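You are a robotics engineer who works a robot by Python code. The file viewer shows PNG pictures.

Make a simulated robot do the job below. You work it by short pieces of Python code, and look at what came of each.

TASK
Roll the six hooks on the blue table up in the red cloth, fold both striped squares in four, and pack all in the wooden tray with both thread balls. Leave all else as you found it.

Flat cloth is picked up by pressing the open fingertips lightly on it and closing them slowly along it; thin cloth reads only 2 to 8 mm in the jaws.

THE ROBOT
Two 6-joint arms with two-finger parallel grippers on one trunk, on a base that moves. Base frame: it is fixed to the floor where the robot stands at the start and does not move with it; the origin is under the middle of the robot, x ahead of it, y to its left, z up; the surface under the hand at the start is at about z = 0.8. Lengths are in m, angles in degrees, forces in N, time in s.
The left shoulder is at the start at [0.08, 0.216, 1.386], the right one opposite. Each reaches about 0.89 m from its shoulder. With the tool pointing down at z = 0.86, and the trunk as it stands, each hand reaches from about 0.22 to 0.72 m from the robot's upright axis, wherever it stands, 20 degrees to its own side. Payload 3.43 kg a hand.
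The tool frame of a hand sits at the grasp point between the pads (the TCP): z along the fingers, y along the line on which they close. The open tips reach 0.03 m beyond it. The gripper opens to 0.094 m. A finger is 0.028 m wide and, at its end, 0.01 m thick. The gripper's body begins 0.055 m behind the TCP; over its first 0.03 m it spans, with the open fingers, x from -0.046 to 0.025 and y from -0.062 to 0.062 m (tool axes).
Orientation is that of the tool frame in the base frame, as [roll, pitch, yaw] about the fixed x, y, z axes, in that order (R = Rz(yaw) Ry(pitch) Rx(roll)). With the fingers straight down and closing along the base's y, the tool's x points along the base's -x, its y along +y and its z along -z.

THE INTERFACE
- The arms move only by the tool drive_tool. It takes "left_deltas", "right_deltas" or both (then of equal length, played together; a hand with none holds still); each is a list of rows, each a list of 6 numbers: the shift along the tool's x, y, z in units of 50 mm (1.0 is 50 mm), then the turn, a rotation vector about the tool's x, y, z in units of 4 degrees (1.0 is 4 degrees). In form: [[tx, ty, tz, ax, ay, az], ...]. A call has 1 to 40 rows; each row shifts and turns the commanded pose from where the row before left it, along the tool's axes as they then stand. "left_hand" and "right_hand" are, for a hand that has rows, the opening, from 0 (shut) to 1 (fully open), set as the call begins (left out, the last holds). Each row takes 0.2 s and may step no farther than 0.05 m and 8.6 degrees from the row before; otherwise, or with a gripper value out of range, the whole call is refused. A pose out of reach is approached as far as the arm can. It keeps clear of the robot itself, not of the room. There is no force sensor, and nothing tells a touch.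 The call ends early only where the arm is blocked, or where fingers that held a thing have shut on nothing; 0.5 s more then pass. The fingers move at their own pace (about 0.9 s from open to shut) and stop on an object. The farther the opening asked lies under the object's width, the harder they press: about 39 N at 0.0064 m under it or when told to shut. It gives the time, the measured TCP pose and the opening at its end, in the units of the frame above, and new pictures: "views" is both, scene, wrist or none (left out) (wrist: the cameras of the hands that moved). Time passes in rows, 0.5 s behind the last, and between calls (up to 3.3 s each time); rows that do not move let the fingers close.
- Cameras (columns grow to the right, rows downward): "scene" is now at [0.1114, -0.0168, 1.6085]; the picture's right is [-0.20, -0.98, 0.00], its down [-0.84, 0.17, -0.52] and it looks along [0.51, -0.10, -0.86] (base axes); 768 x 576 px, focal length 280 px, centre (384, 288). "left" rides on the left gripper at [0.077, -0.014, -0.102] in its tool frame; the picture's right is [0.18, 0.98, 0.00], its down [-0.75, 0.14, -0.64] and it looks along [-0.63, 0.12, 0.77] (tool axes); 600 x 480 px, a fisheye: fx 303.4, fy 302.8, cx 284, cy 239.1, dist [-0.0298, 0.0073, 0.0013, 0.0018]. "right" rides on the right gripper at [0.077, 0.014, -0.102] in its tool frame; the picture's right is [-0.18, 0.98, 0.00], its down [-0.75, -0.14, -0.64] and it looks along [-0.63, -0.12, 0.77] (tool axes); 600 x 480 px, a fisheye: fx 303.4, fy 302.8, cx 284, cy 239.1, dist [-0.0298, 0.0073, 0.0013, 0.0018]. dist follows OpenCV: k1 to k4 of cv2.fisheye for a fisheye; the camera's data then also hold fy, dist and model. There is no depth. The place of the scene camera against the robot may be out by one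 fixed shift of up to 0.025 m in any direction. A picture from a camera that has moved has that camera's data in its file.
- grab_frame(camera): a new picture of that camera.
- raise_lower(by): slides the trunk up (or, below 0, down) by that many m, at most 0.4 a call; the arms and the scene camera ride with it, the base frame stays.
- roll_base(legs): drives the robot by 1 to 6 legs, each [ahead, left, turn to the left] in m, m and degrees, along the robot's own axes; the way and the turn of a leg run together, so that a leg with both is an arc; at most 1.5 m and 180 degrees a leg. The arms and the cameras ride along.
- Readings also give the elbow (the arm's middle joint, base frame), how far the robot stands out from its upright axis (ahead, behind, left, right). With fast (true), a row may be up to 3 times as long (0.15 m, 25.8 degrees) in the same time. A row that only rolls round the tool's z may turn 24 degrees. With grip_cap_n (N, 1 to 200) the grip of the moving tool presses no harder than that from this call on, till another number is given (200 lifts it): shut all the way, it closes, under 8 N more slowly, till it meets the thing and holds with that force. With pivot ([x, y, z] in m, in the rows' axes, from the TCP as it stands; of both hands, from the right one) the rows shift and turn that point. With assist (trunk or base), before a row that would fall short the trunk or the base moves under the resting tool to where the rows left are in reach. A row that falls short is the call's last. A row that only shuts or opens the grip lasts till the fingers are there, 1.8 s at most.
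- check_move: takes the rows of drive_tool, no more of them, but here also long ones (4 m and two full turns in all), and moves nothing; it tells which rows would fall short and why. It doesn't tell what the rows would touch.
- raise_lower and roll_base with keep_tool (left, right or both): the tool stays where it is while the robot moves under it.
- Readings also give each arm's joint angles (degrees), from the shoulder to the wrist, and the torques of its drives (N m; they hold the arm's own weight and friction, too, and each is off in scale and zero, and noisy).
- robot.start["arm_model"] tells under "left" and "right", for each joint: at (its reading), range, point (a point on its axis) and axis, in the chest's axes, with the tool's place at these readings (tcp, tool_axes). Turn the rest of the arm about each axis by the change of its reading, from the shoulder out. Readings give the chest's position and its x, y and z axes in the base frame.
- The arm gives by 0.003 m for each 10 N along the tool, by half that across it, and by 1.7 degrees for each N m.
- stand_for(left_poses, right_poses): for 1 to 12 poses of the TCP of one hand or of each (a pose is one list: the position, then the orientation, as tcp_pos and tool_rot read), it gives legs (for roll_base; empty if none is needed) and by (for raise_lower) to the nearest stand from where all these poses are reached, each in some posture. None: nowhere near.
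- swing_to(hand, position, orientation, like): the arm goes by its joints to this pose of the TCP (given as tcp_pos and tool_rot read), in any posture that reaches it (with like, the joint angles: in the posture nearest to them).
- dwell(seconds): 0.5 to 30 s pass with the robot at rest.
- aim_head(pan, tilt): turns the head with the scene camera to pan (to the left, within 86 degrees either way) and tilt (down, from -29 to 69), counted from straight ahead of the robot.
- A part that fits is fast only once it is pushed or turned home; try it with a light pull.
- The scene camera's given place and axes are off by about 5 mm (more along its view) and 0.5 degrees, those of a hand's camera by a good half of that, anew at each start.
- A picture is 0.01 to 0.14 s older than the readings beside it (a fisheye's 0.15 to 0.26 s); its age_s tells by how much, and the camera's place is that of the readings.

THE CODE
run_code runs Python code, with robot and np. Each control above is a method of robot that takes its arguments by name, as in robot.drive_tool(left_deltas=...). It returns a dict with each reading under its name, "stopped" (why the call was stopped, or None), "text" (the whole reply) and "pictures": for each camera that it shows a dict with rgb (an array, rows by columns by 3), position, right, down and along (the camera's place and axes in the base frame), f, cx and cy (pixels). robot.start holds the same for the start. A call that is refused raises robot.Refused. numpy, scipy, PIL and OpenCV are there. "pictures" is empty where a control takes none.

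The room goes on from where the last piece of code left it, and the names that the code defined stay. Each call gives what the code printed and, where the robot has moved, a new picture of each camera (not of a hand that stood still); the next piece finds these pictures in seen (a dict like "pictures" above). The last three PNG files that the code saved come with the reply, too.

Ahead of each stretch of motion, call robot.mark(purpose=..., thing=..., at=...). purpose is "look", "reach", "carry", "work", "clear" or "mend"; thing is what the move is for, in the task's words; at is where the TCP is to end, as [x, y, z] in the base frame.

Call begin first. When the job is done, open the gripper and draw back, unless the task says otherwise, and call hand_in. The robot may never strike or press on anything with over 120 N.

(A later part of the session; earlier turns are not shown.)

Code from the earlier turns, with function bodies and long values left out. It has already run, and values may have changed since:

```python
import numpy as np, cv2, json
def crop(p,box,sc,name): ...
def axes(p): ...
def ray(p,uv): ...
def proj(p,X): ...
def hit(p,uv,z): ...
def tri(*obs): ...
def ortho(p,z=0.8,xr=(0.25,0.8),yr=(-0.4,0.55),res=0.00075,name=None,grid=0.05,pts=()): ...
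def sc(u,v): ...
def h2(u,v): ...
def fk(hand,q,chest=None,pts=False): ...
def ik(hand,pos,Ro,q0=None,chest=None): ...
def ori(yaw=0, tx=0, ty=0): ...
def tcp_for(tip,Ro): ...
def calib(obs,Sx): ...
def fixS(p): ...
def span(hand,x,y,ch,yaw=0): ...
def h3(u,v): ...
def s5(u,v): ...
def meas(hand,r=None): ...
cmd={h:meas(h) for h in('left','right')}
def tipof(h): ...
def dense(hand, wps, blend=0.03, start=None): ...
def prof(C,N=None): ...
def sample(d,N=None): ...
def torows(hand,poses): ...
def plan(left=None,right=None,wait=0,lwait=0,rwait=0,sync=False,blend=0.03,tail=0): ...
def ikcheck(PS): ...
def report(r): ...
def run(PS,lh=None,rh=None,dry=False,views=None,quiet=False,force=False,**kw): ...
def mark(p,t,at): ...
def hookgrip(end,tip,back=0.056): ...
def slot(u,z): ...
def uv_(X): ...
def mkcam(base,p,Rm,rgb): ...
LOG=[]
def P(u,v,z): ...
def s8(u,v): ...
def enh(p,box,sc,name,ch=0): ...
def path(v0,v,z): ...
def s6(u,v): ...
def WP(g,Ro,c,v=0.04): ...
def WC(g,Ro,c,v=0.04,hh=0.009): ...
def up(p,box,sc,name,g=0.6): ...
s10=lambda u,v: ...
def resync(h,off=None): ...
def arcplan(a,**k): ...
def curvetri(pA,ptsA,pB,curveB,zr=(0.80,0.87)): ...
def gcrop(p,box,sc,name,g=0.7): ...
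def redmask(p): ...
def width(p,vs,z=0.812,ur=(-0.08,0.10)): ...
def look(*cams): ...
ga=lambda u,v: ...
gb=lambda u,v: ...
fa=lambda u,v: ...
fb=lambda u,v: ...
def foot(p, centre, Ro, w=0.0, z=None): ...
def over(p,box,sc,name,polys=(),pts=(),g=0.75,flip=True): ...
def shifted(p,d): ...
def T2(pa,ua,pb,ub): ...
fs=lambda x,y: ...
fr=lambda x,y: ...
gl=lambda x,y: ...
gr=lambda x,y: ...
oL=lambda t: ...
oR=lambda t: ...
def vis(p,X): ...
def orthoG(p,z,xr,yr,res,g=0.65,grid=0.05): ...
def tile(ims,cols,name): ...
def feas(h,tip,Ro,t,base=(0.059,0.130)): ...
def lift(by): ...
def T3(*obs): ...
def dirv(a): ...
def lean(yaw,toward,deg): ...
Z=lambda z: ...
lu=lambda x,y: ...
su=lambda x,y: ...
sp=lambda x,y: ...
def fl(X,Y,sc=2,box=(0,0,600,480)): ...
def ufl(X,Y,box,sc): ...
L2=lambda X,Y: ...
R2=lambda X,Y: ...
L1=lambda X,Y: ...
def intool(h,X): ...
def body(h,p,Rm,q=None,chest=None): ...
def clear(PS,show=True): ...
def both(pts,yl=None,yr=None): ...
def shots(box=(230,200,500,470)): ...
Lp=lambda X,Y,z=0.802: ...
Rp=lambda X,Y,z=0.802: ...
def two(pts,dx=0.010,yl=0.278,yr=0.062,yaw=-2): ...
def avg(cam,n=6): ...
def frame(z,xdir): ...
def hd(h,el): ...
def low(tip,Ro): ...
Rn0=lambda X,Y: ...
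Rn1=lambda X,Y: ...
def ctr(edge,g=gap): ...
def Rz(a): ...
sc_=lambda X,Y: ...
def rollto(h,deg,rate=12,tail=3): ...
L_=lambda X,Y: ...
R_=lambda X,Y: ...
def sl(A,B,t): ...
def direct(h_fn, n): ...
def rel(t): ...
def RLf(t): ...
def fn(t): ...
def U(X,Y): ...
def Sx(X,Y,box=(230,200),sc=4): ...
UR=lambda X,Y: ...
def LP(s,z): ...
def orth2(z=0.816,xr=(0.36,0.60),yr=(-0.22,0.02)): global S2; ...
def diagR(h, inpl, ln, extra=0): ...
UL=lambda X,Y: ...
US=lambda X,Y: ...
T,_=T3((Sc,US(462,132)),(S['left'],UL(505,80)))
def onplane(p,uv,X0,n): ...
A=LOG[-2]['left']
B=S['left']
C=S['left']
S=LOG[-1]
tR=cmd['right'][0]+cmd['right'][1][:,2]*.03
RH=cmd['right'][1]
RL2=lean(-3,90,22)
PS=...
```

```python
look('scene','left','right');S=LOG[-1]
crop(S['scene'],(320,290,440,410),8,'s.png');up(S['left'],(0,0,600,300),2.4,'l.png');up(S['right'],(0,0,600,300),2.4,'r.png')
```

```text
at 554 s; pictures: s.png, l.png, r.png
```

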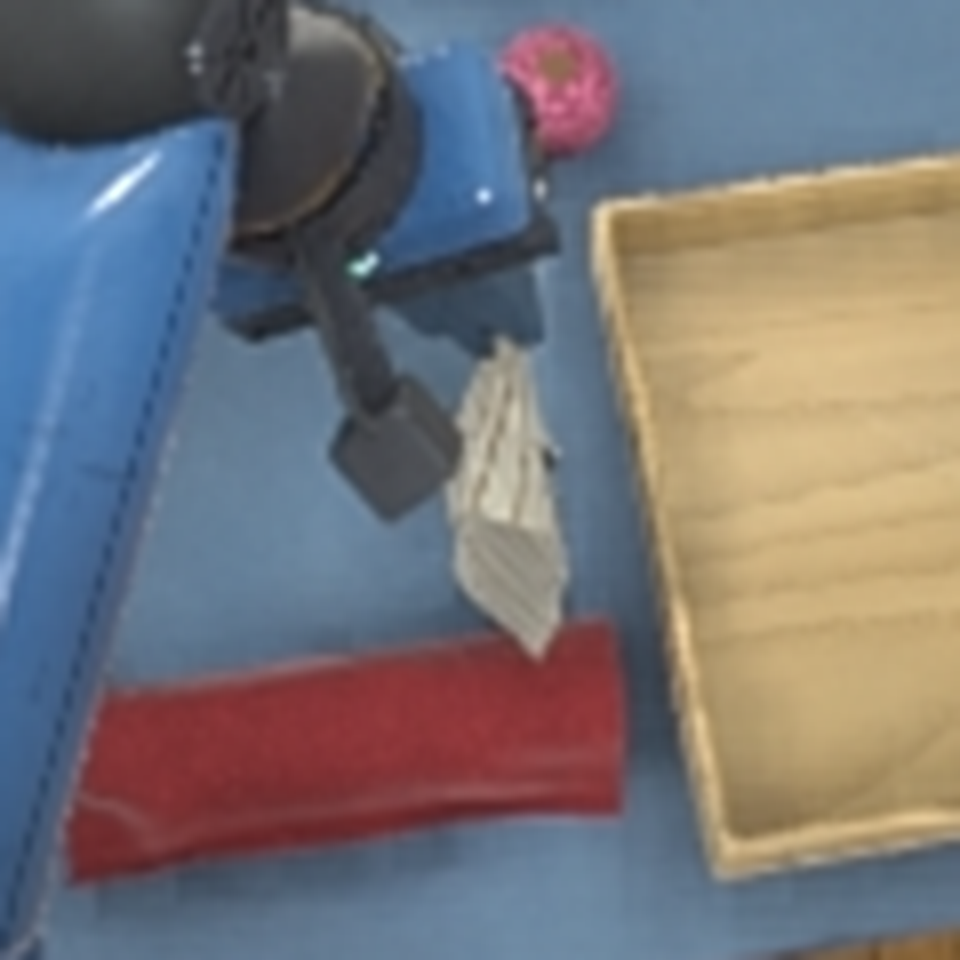

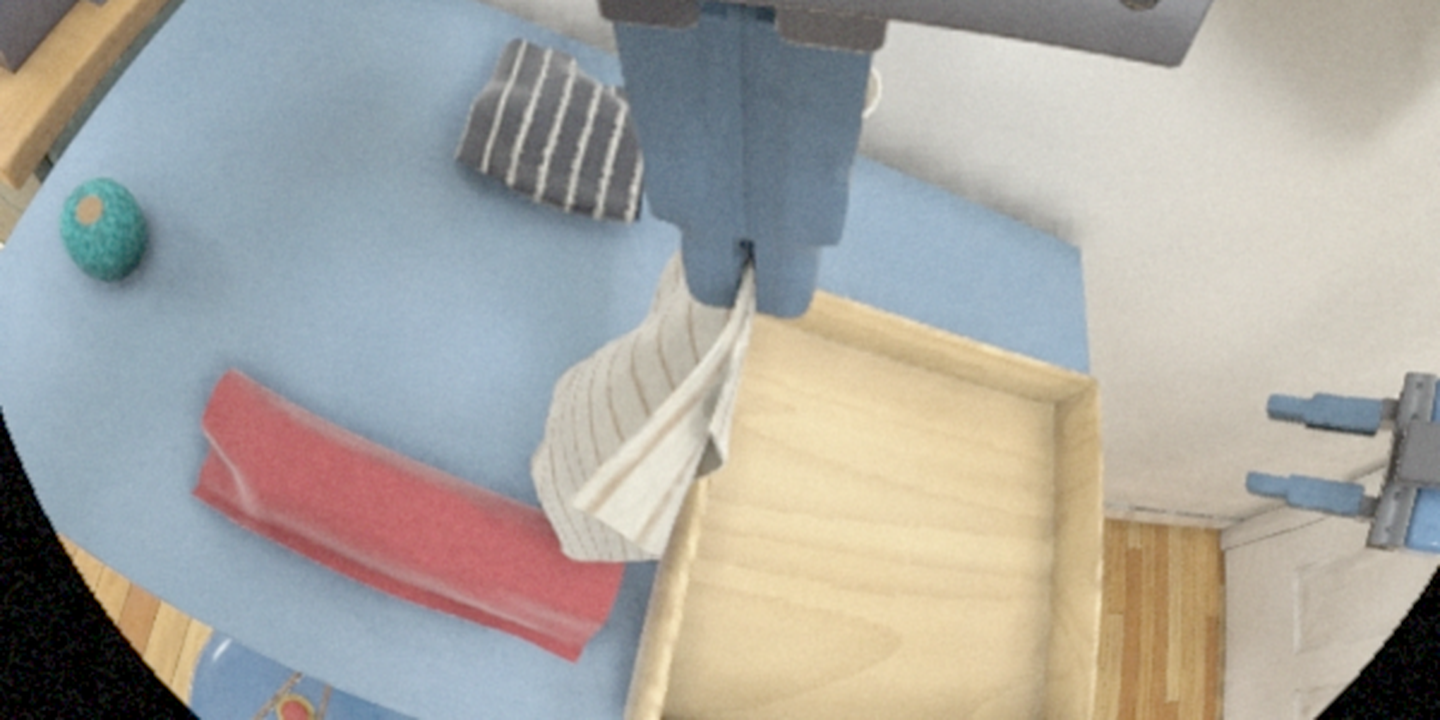

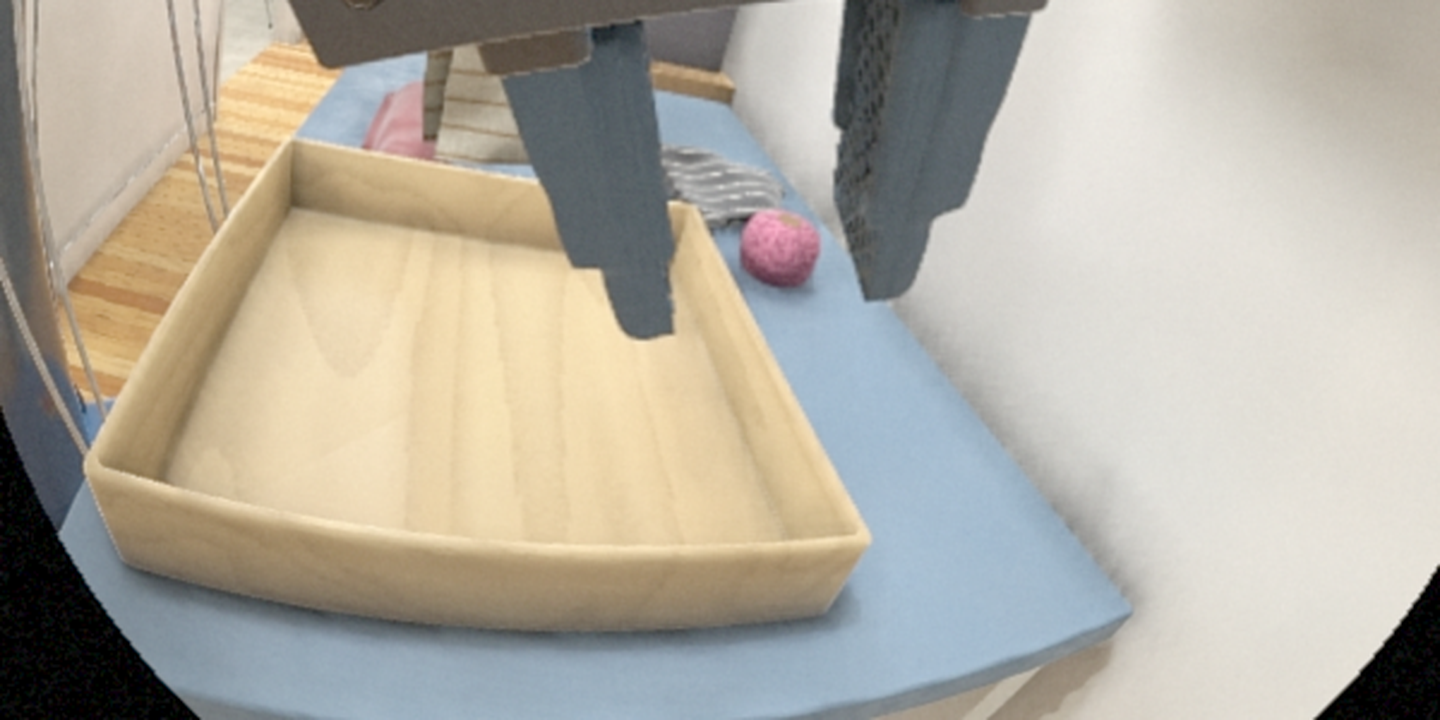

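```python
Sc=fixS(S['scene']); US=lambda X,Y:(320+X/8-.5,290+Y/8-.5)
for n,q in (('E',(437,160)),('D',(423,140))):
    print(n,T3((Sc,US(538,660)),(S['right'],U(*q))),[T3((S['left'],U(*l)),(S['right'],U(*q))) for l in ((570,555),(660,558),(533,470))])
print('flap',T3((Sc,US(470,515)),(S['left'],U(575,505))),T3((Sc,US(550,535)),(S['left'],U(660,555))))
for z in (0.85,): print([hit(S['left'],U(*q),z) for q in [(570,555),(533,470),(560,380),(640,330),(680,255)]])
up(S['right'],(360,210,450,290),10,'z.png'); up(S['left'],(270,50,400,220),6,'l.png')
```

```text
E (array([0.413, 0.074, 0.827]), array([5.5, 5.5])) [(array([0.414, 0.069, 0.83 ]), array([4.7, 4.7])), (array([0.418, 0.029, 0.848]), array([1.1, 1.1])), (array([0.433, 0.095, 0.822]), array([15.1, 15.1]))]
D (array([0.406, 0.074, 0.841]), array([1.2, 1.2])) [(array([0.407, 0.071, 0.843]), array([0.6, 0.6])), (array([0.412, 0.032, 0.859]), array([3.7, 3.7])), (array([0.426, 0.095, 0.837]), array([20., 20.]))]
flap (array([0.402, 0.098, 1.045]), array([0.6, 0.6])) (array([0.398, 0.072, 1.022]), array([0.9, 0.9]))
[array([0.407, 0.072, 0.85 ]), array([0.443, 0.098, 0.85 ]), array([0.492, 0.096, 0.85 ]), array([0.532, 0.063, 0.85 ]), array([0.584, 0.051, 0.85 ])]
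at 554 s; pictures: z.png, l.png
```

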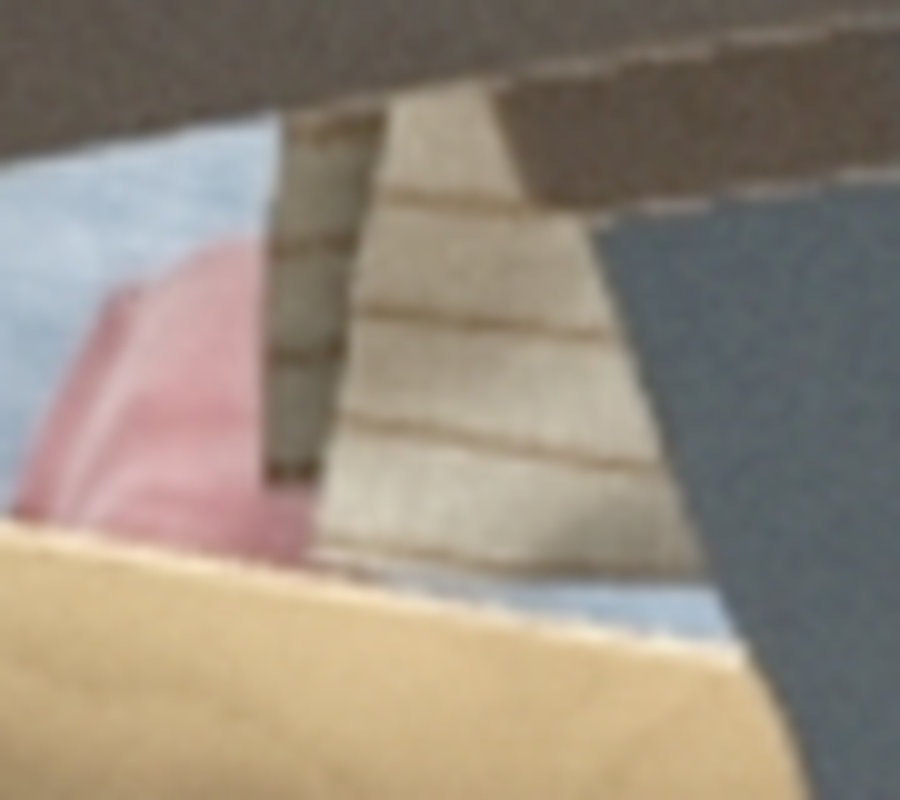

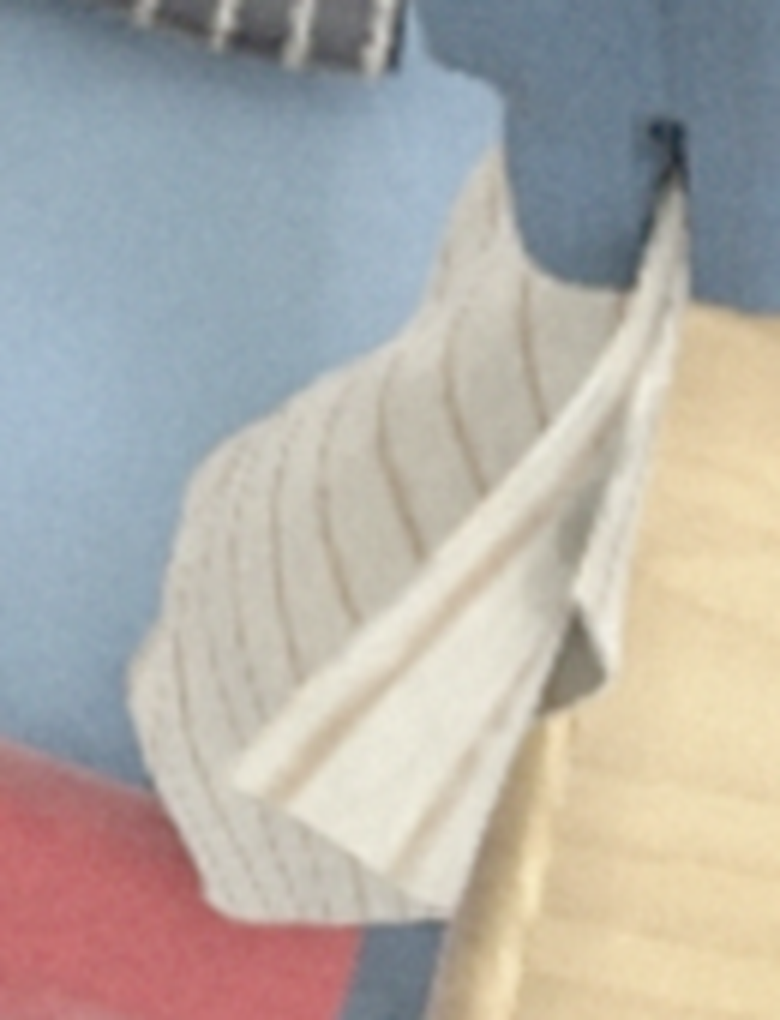

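```python
RL3=lean(-3,95,25)
wp=[([0.455,0.04,1.10],RL3,0.016),([0.454,-0.012,1.098],RL3,0.016),([0.453,-0.024,1.052],RL3,0.012),([0.452,-0.045,1.028],RL3,0.012),([0.450,-0.098,0.98],RL3,0.016),([0.448,-0.148,0.905],RL3,0.018)]
PS=plan(left=wp,blend=0.015); print(clear(PS,False)); run(PS,dry=True)
```

```text
(22, np.float64(0.102), 'body', 'finger', np.float64(0.153))
23 rows every row is in reach
at 554 s; pictures: scene
```

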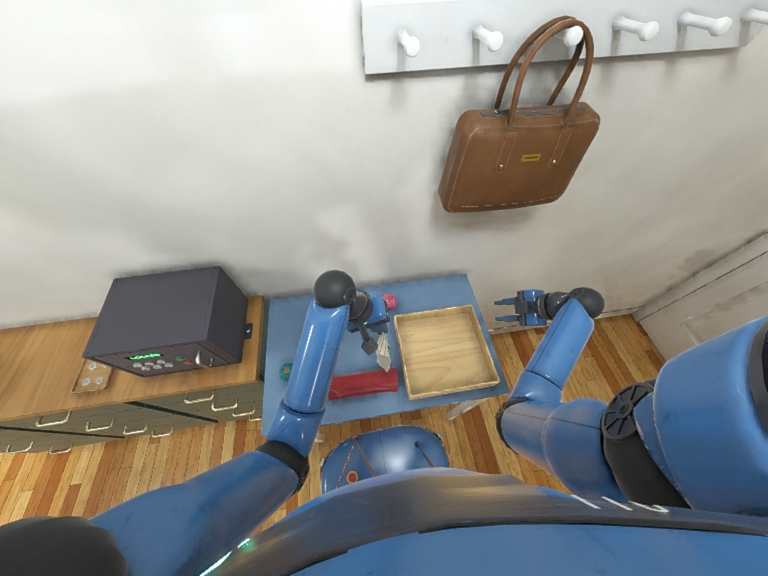

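```python
mark('work','beige striped square, second fold',wp[-1][0])
r=run(PS)
look('scene','left','right');S=LOG[-1]
crop(S['scene'],(380,290,510,410),8,'s.png');up(S['left'],(0,0,600,300),2.4,'l.png');up(S['right'],(0,0,600,300),2.4,'r.png')
```

```text
23 rows
left tip [ 0.449 -0.148  0.906] err mm [ 1.  -0.   0.6] deg 0.4 w 0.0022 q [-52.8, 24.5, 0.0, 58.9, 14.3, -62.4, 45.6]
right tip [ 0.49 -0.28  0.97] err mm [ 0.1 -0.3 -0.5] deg 0.4 w 0.0358 q [49.1, 4.9, 0.0, 93.8, 36.5, -99.8, -128.3]
t 559.1 stopped None chest [0.0596, 0.1295, 1.5063]
at 559 s; pictures: scene, left, s.png, l.png, r.png
```

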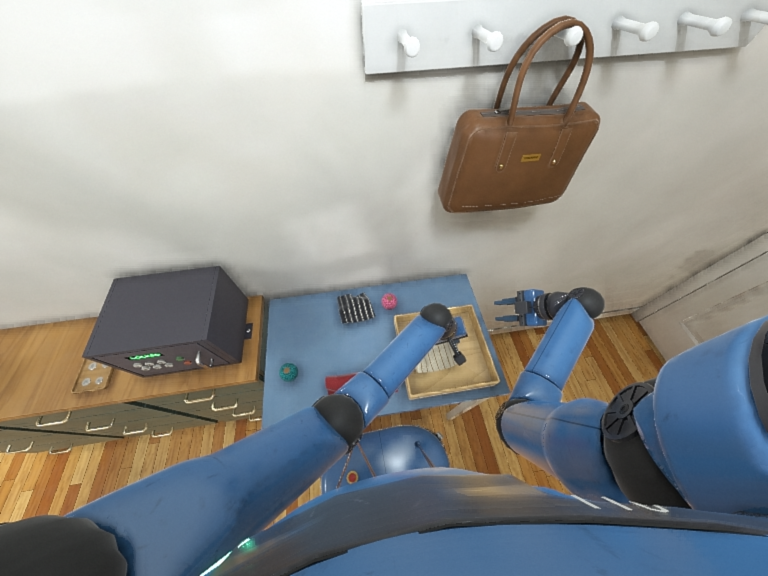

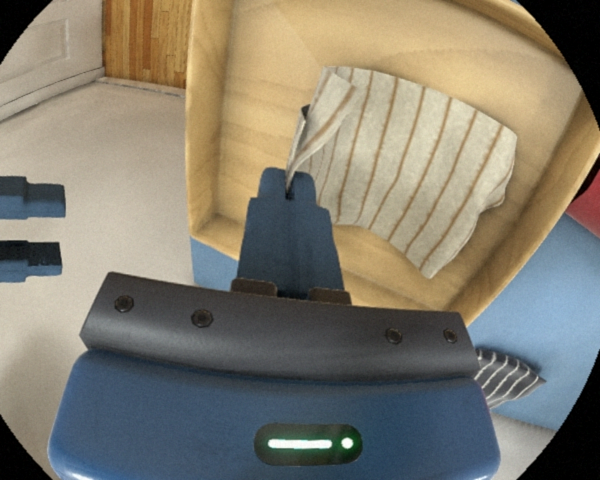

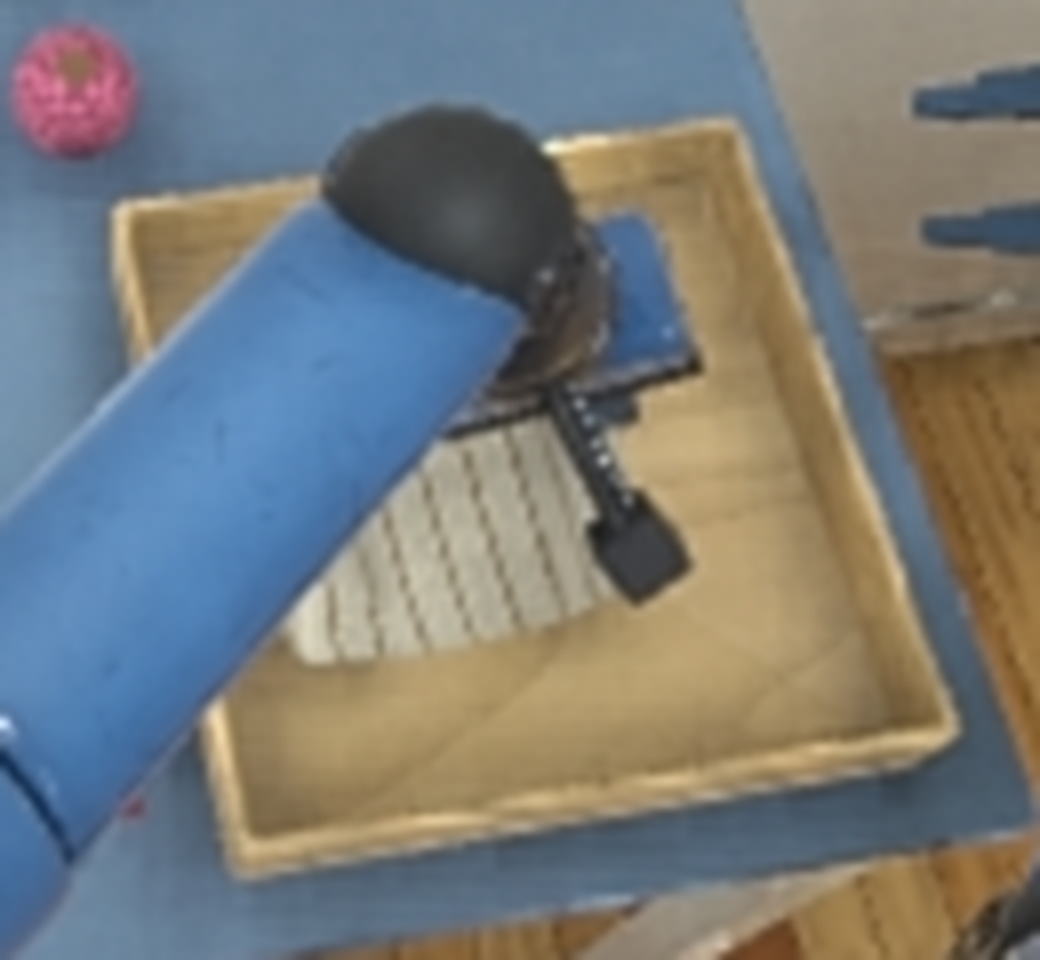

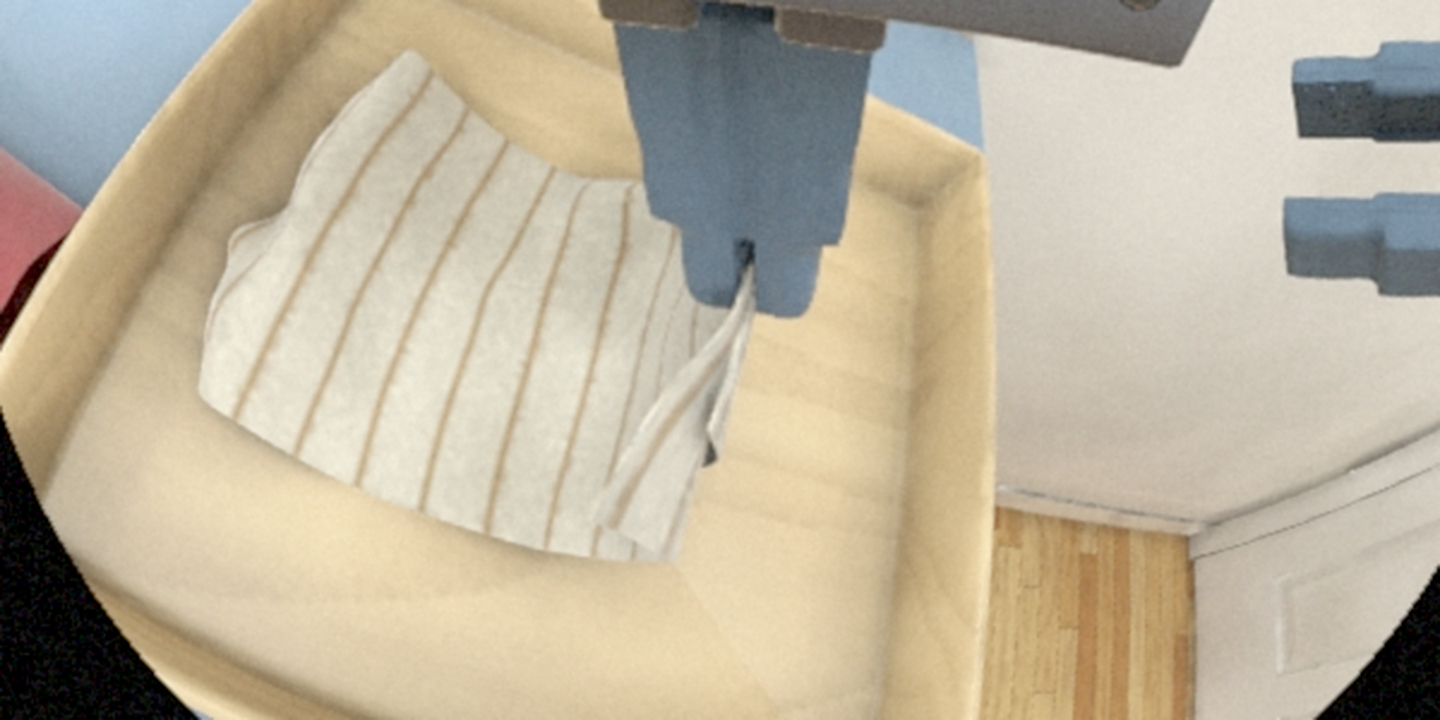

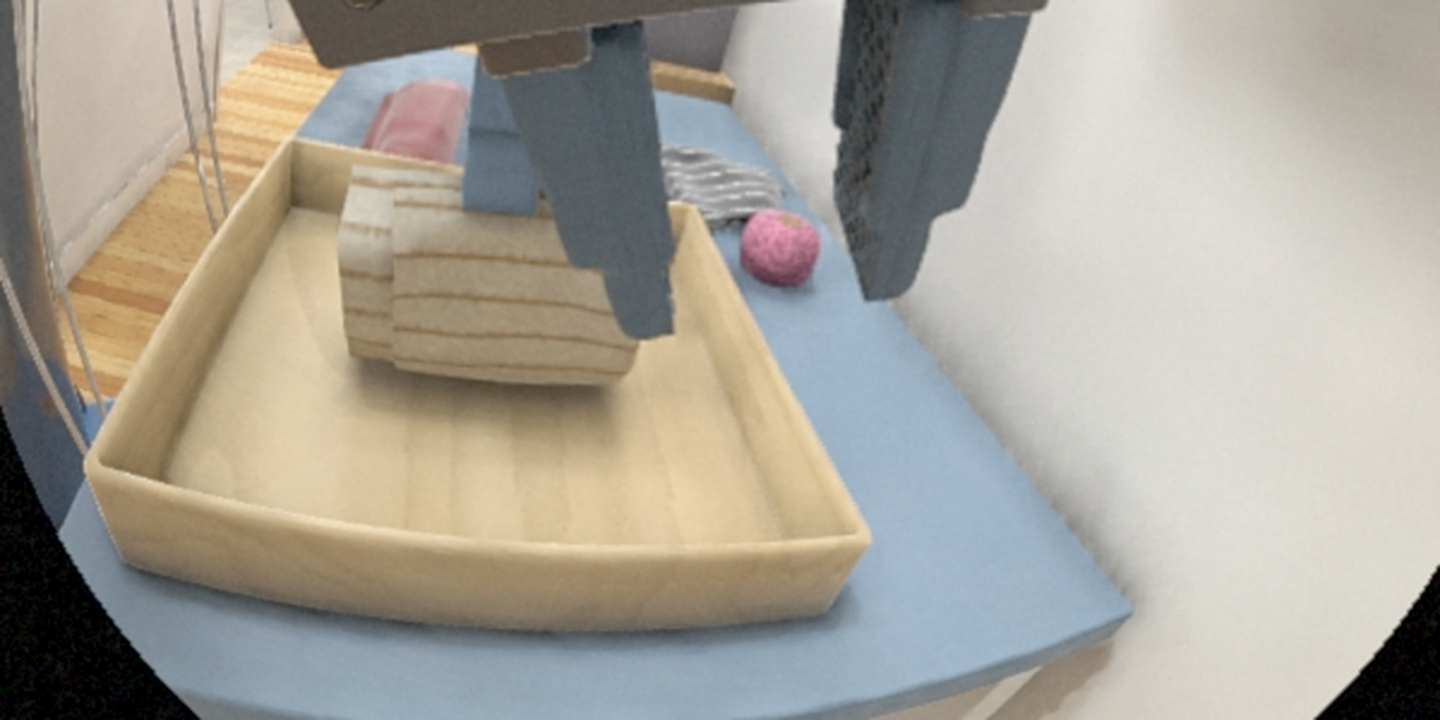

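```python
ortho(S['left'],0.810,(0.36,0.58),(-0.20,0.02),0.00025,'o.png',0.02)
up(S['left'],(400,90,540,290),6,'l.png')
```

```text
at 559 s; pictures: o.png, l.png
```

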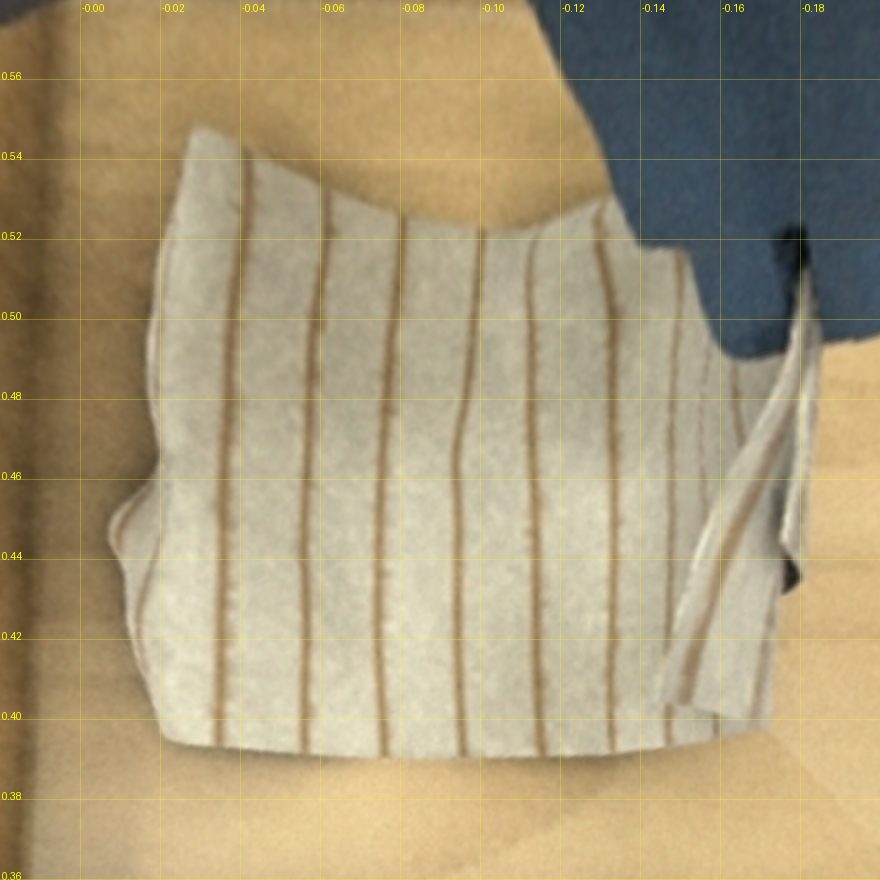

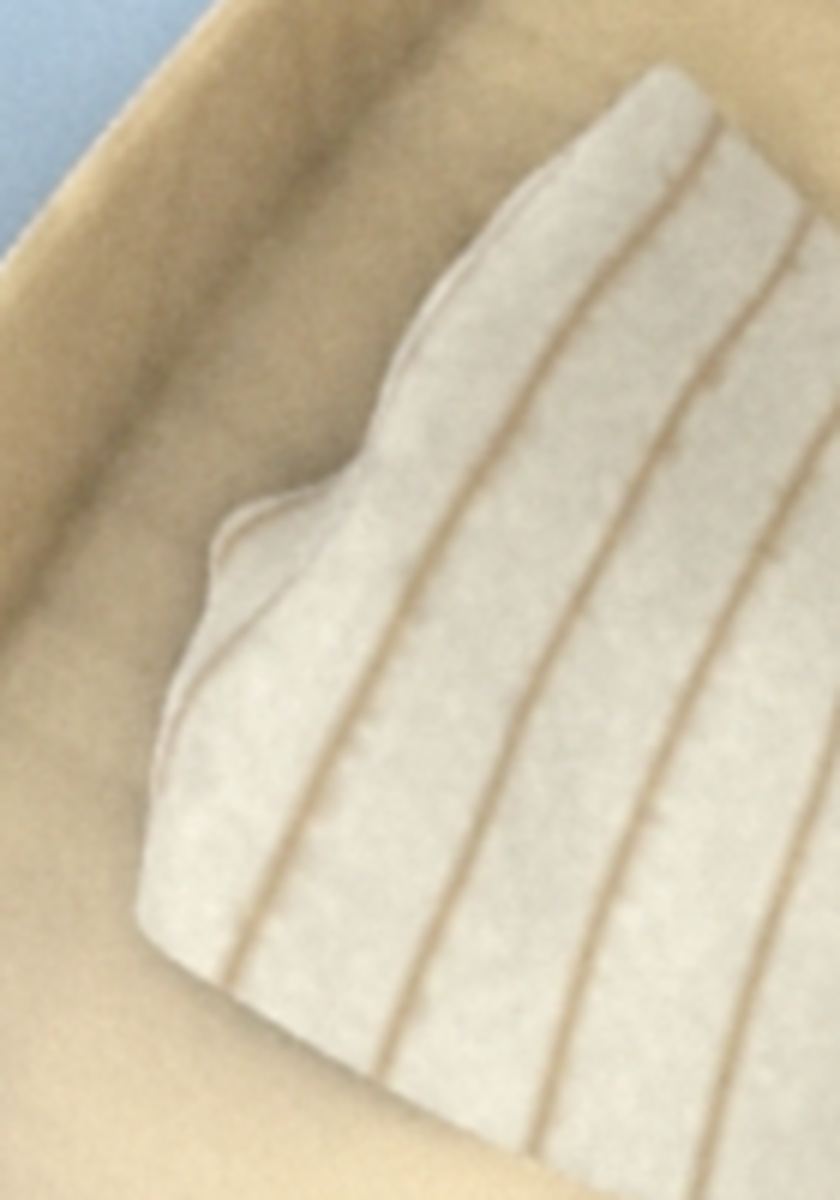

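```python
PS=plan(left=[([0.447,-0.183,0.925],lean(-3,98,27),0.014)]); print(clear(PS,False)); run(PS,dry=True)
mark('mend','beige striped square, end curled under',[0.447,-0.183,0.925])
r=run(PS)
look('left');S=LOG[-1];up(S['left'],(0,0,600,300),2.4,'l.png');ortho(S['left'],0.810,(0.36,0.58),(-0.22,0.02),0.0003,'o.png',0.02);
```

```text
(3, np.float64(0.074), 'body', 'body', np.float64(0.115))
4 rows every row is in reach
4 rows
left tip [ 0.448 -0.182  0.926] err mm [1.3 0.5 0.8] deg 0.3 w 0.0022 q [-55.2, 28.0, 0.0, 56.4, 13.3, -60.7, 47.9]
right tip [ 0.49 -0.28  0.97] err mm [-0.  -0.1 -0.3] deg 0.4 w 0.0358 q [49.1, 4.9, 0.0, 93.8, 36.5, -99.8, -128.3]
t 560.8 stopped None chest [0.0594, 0.1298, 1.5063]
at 561 s; pictures: scene, left, l.png, o.png
```

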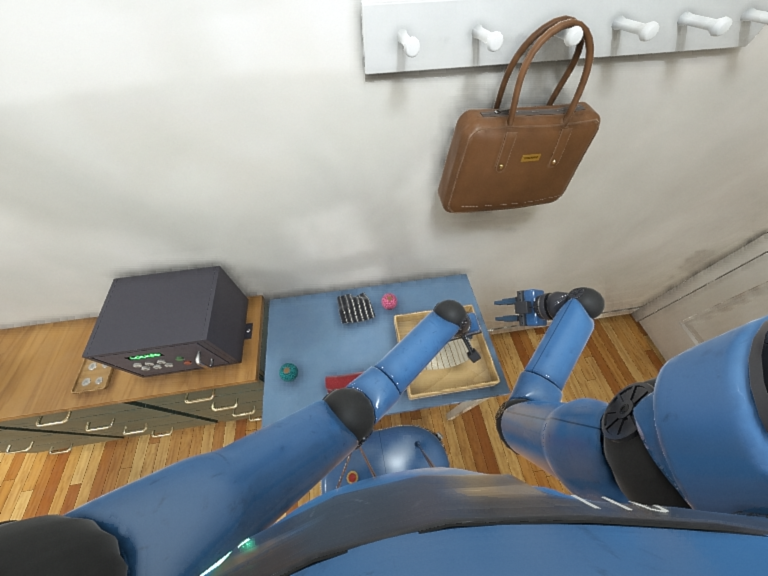

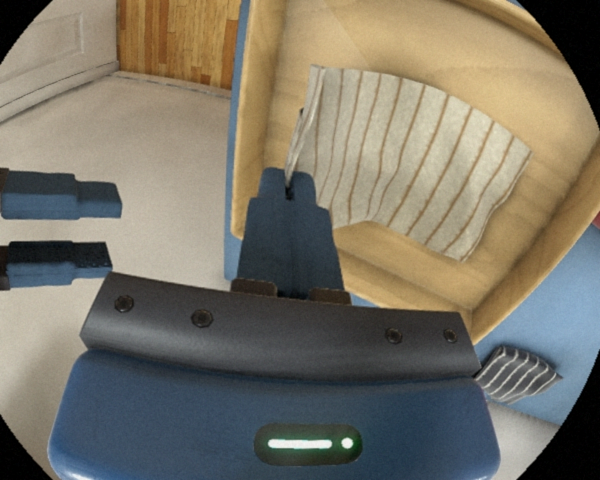

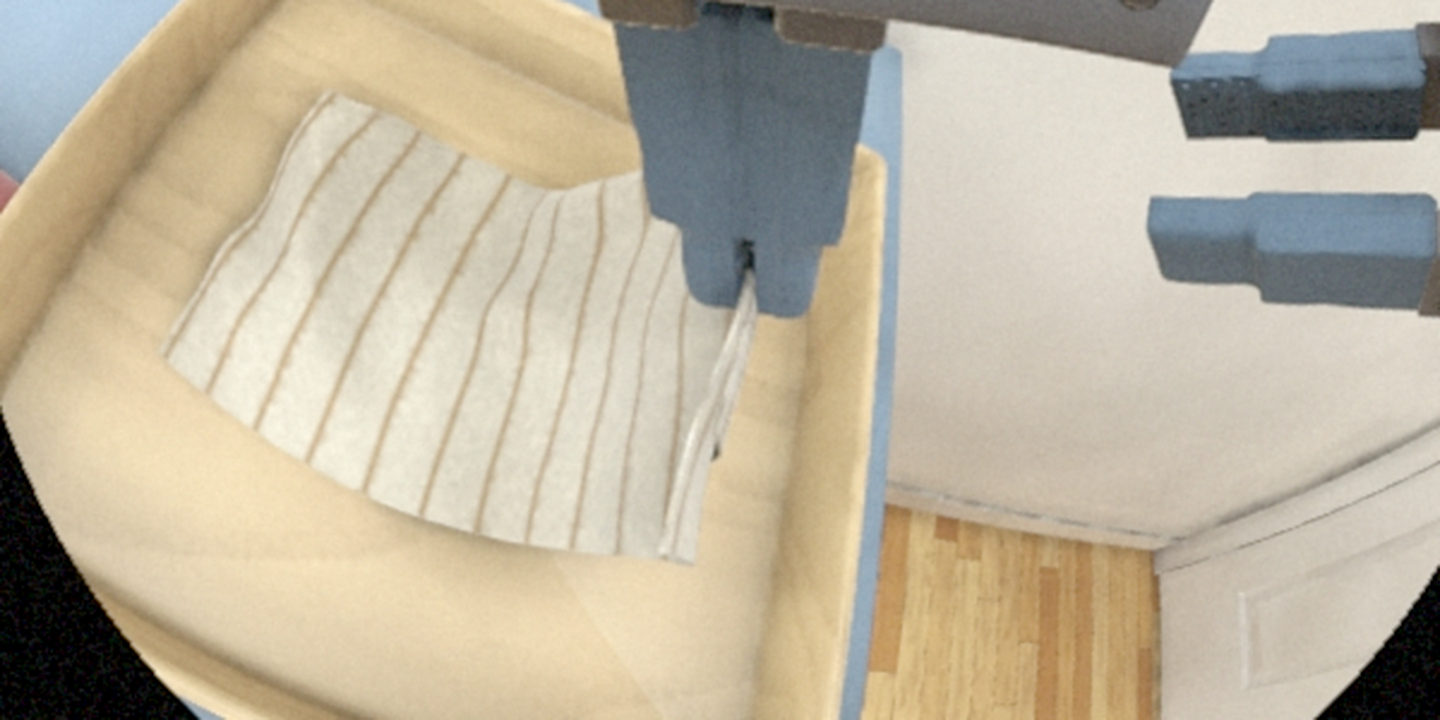

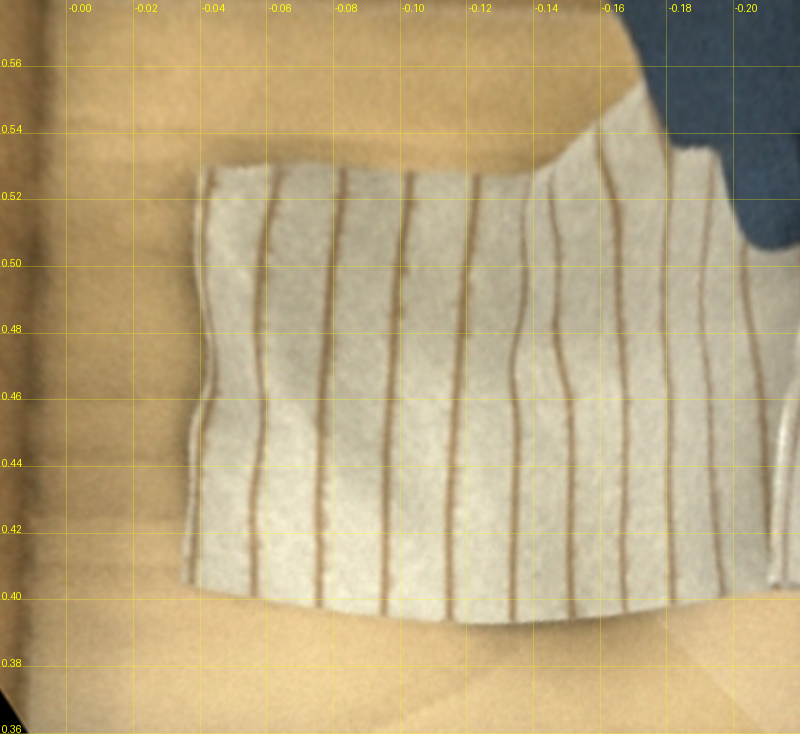

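```python
PS=plan(left=[([0.447,-0.196,0.93],lean(-3,98,28),0.008)]); print(clear(PS,False)); run(PS,dry=True)
r=run(PS)
look('left');S=LOG[-1];up(S['left'],(0,0,600,300),2.4,'l.png');ortho(S['left'],0.810,(0.36,0.58),(-0.22,0.02),0.0003,'o.png',0.02);
```

```text
(2, np.float64(0.063), 'body', 'body', np.float64(0.102))
3 rows every row is in reach
3 rows
left tip [ 0.449 -0.196  0.93 ] err mm [ 1.6 -0.2 -0.1] deg 0.3 w 0.0022 q [-55.8, 29.5, 0.0, 54.2, 13.9, -58.8, 48.0]
right tip [ 0.49 -0.28  0.97] err mm [-0.  -0.2 -0.4] deg 0.4 w 0.0358 q [49.1, 4.9, 0.0, 93.8, 36.5, -99.8, -128.3]
t 561.9 stopped None chest [0.0595, 0.1296, 1.5063]
at 562 s; pictures: scene, left, l.png, o.png
```

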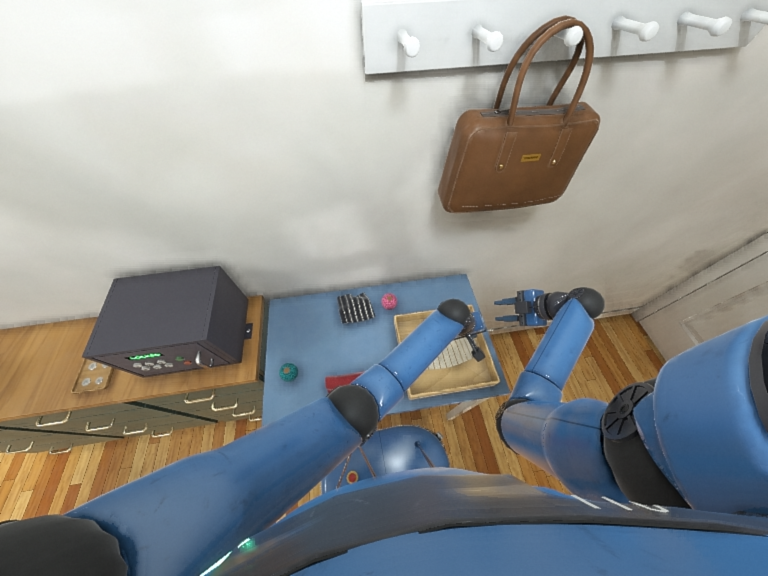

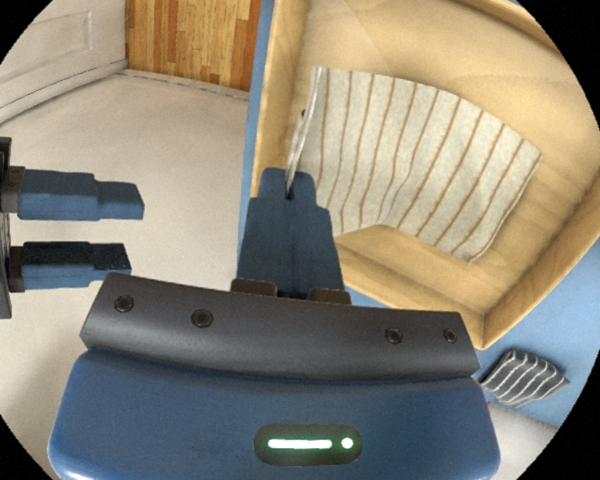

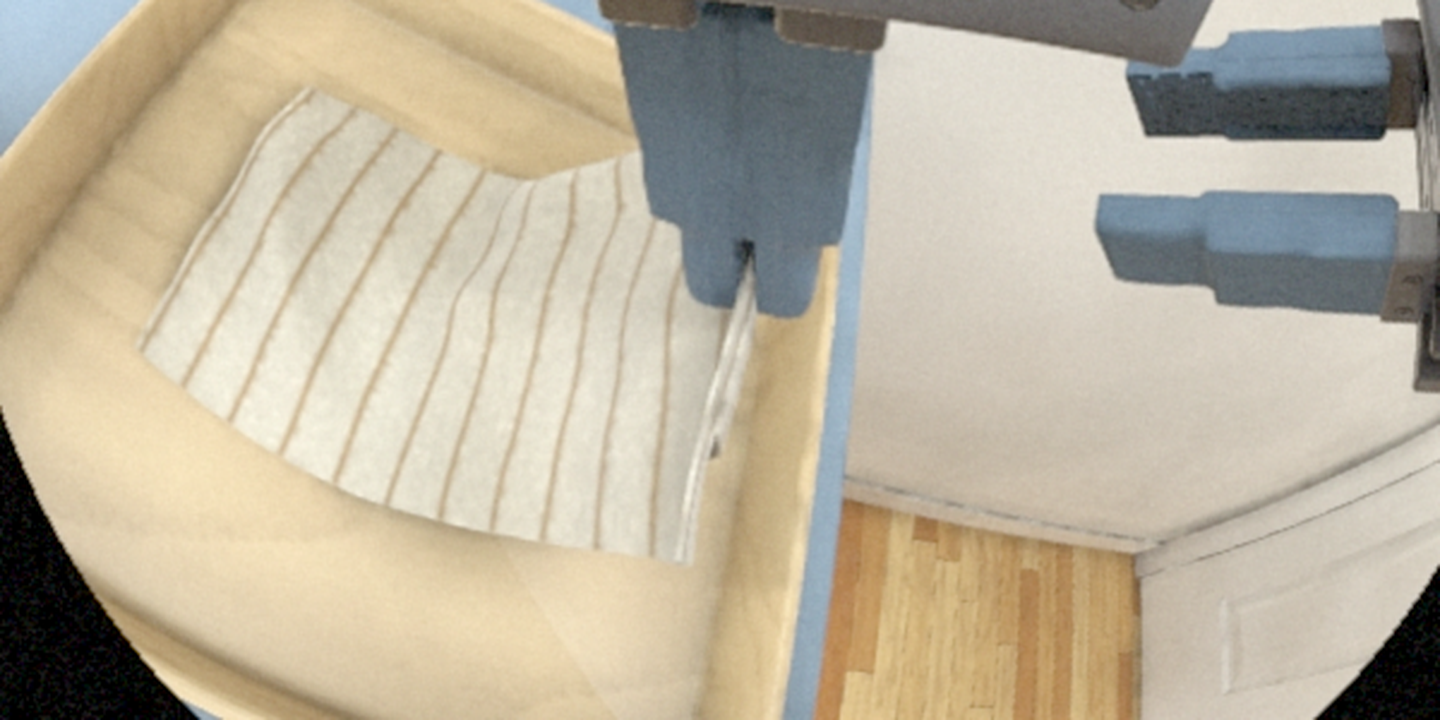

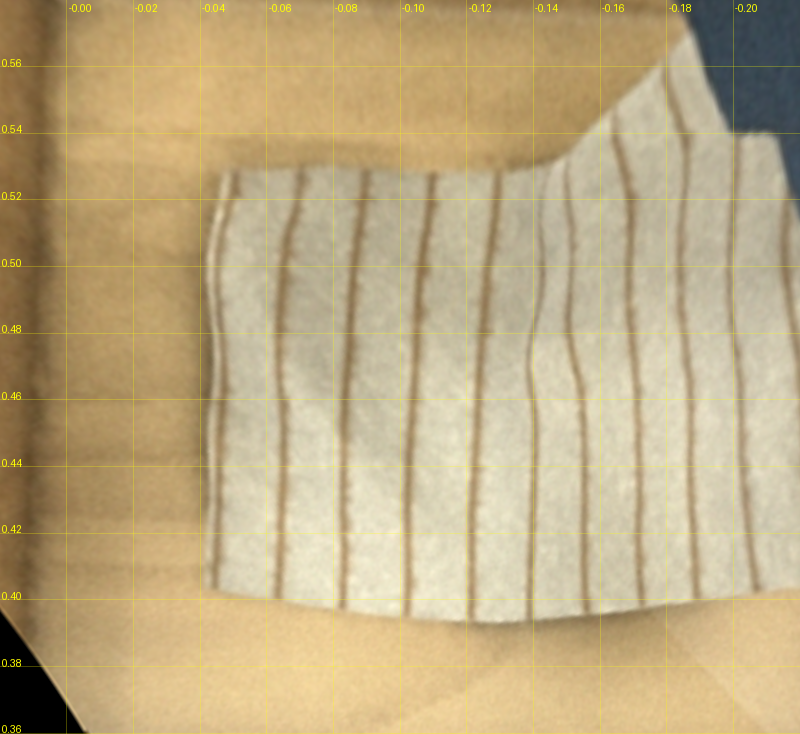

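```python
RL4=lean(-1,91,34)
wp=[([0.452,-0.155,0.888],lean(-2,95,29),0.016),([0.458,-0.115,0.858],lean(-1,92,32),0.014),([0.461,-0.082,0.834],RL4,0.010)]
print(low(np.array([0.462,-0.074,0.82]),RL4))
PS=plan(left=wp); run(PS,dry=True)
mark('work','beige striped square, second fold',wp[-1][0])
r=run(PS)
look('left','right','scene');S=LOG[-1];up(S['left'],(0,0,600,300),2.4,'l.png');up(S['right'],(0,0,600,300),2.4,'r.png');ortho(S['left'],0.812,(0.36,0.58),(-0.22,0.02),0.0003,'o.png',0.02);
```

```text
[array([0.437, 0.025, 0.855]), array([0.51 , 0.024, 0.857]), array([0.437, 0.062, 0.909])]
13 rows every row is in reach
13 rows
left tip [ 0.462 -0.081  0.835] err mm [1.3 0.5 0.9] deg 0.4 w 0.0022 q [-42.8, 18.6, 0.0, 51.2, 31.5, -49.4, 25.5]
right tip [ 0.49 -0.28  0.97] err mm [-0.  -0.1 -0.3] deg 0.4 w 0.0358 q [49.1, 4.9, 0.0, 93.8, 36.5, -99.8, -128.3]
t 565.4 stopped None chest [0.0594, 0.1299, 1.5063]
at 565 s; pictures: scene, left, l.png, r.png, o.png
```

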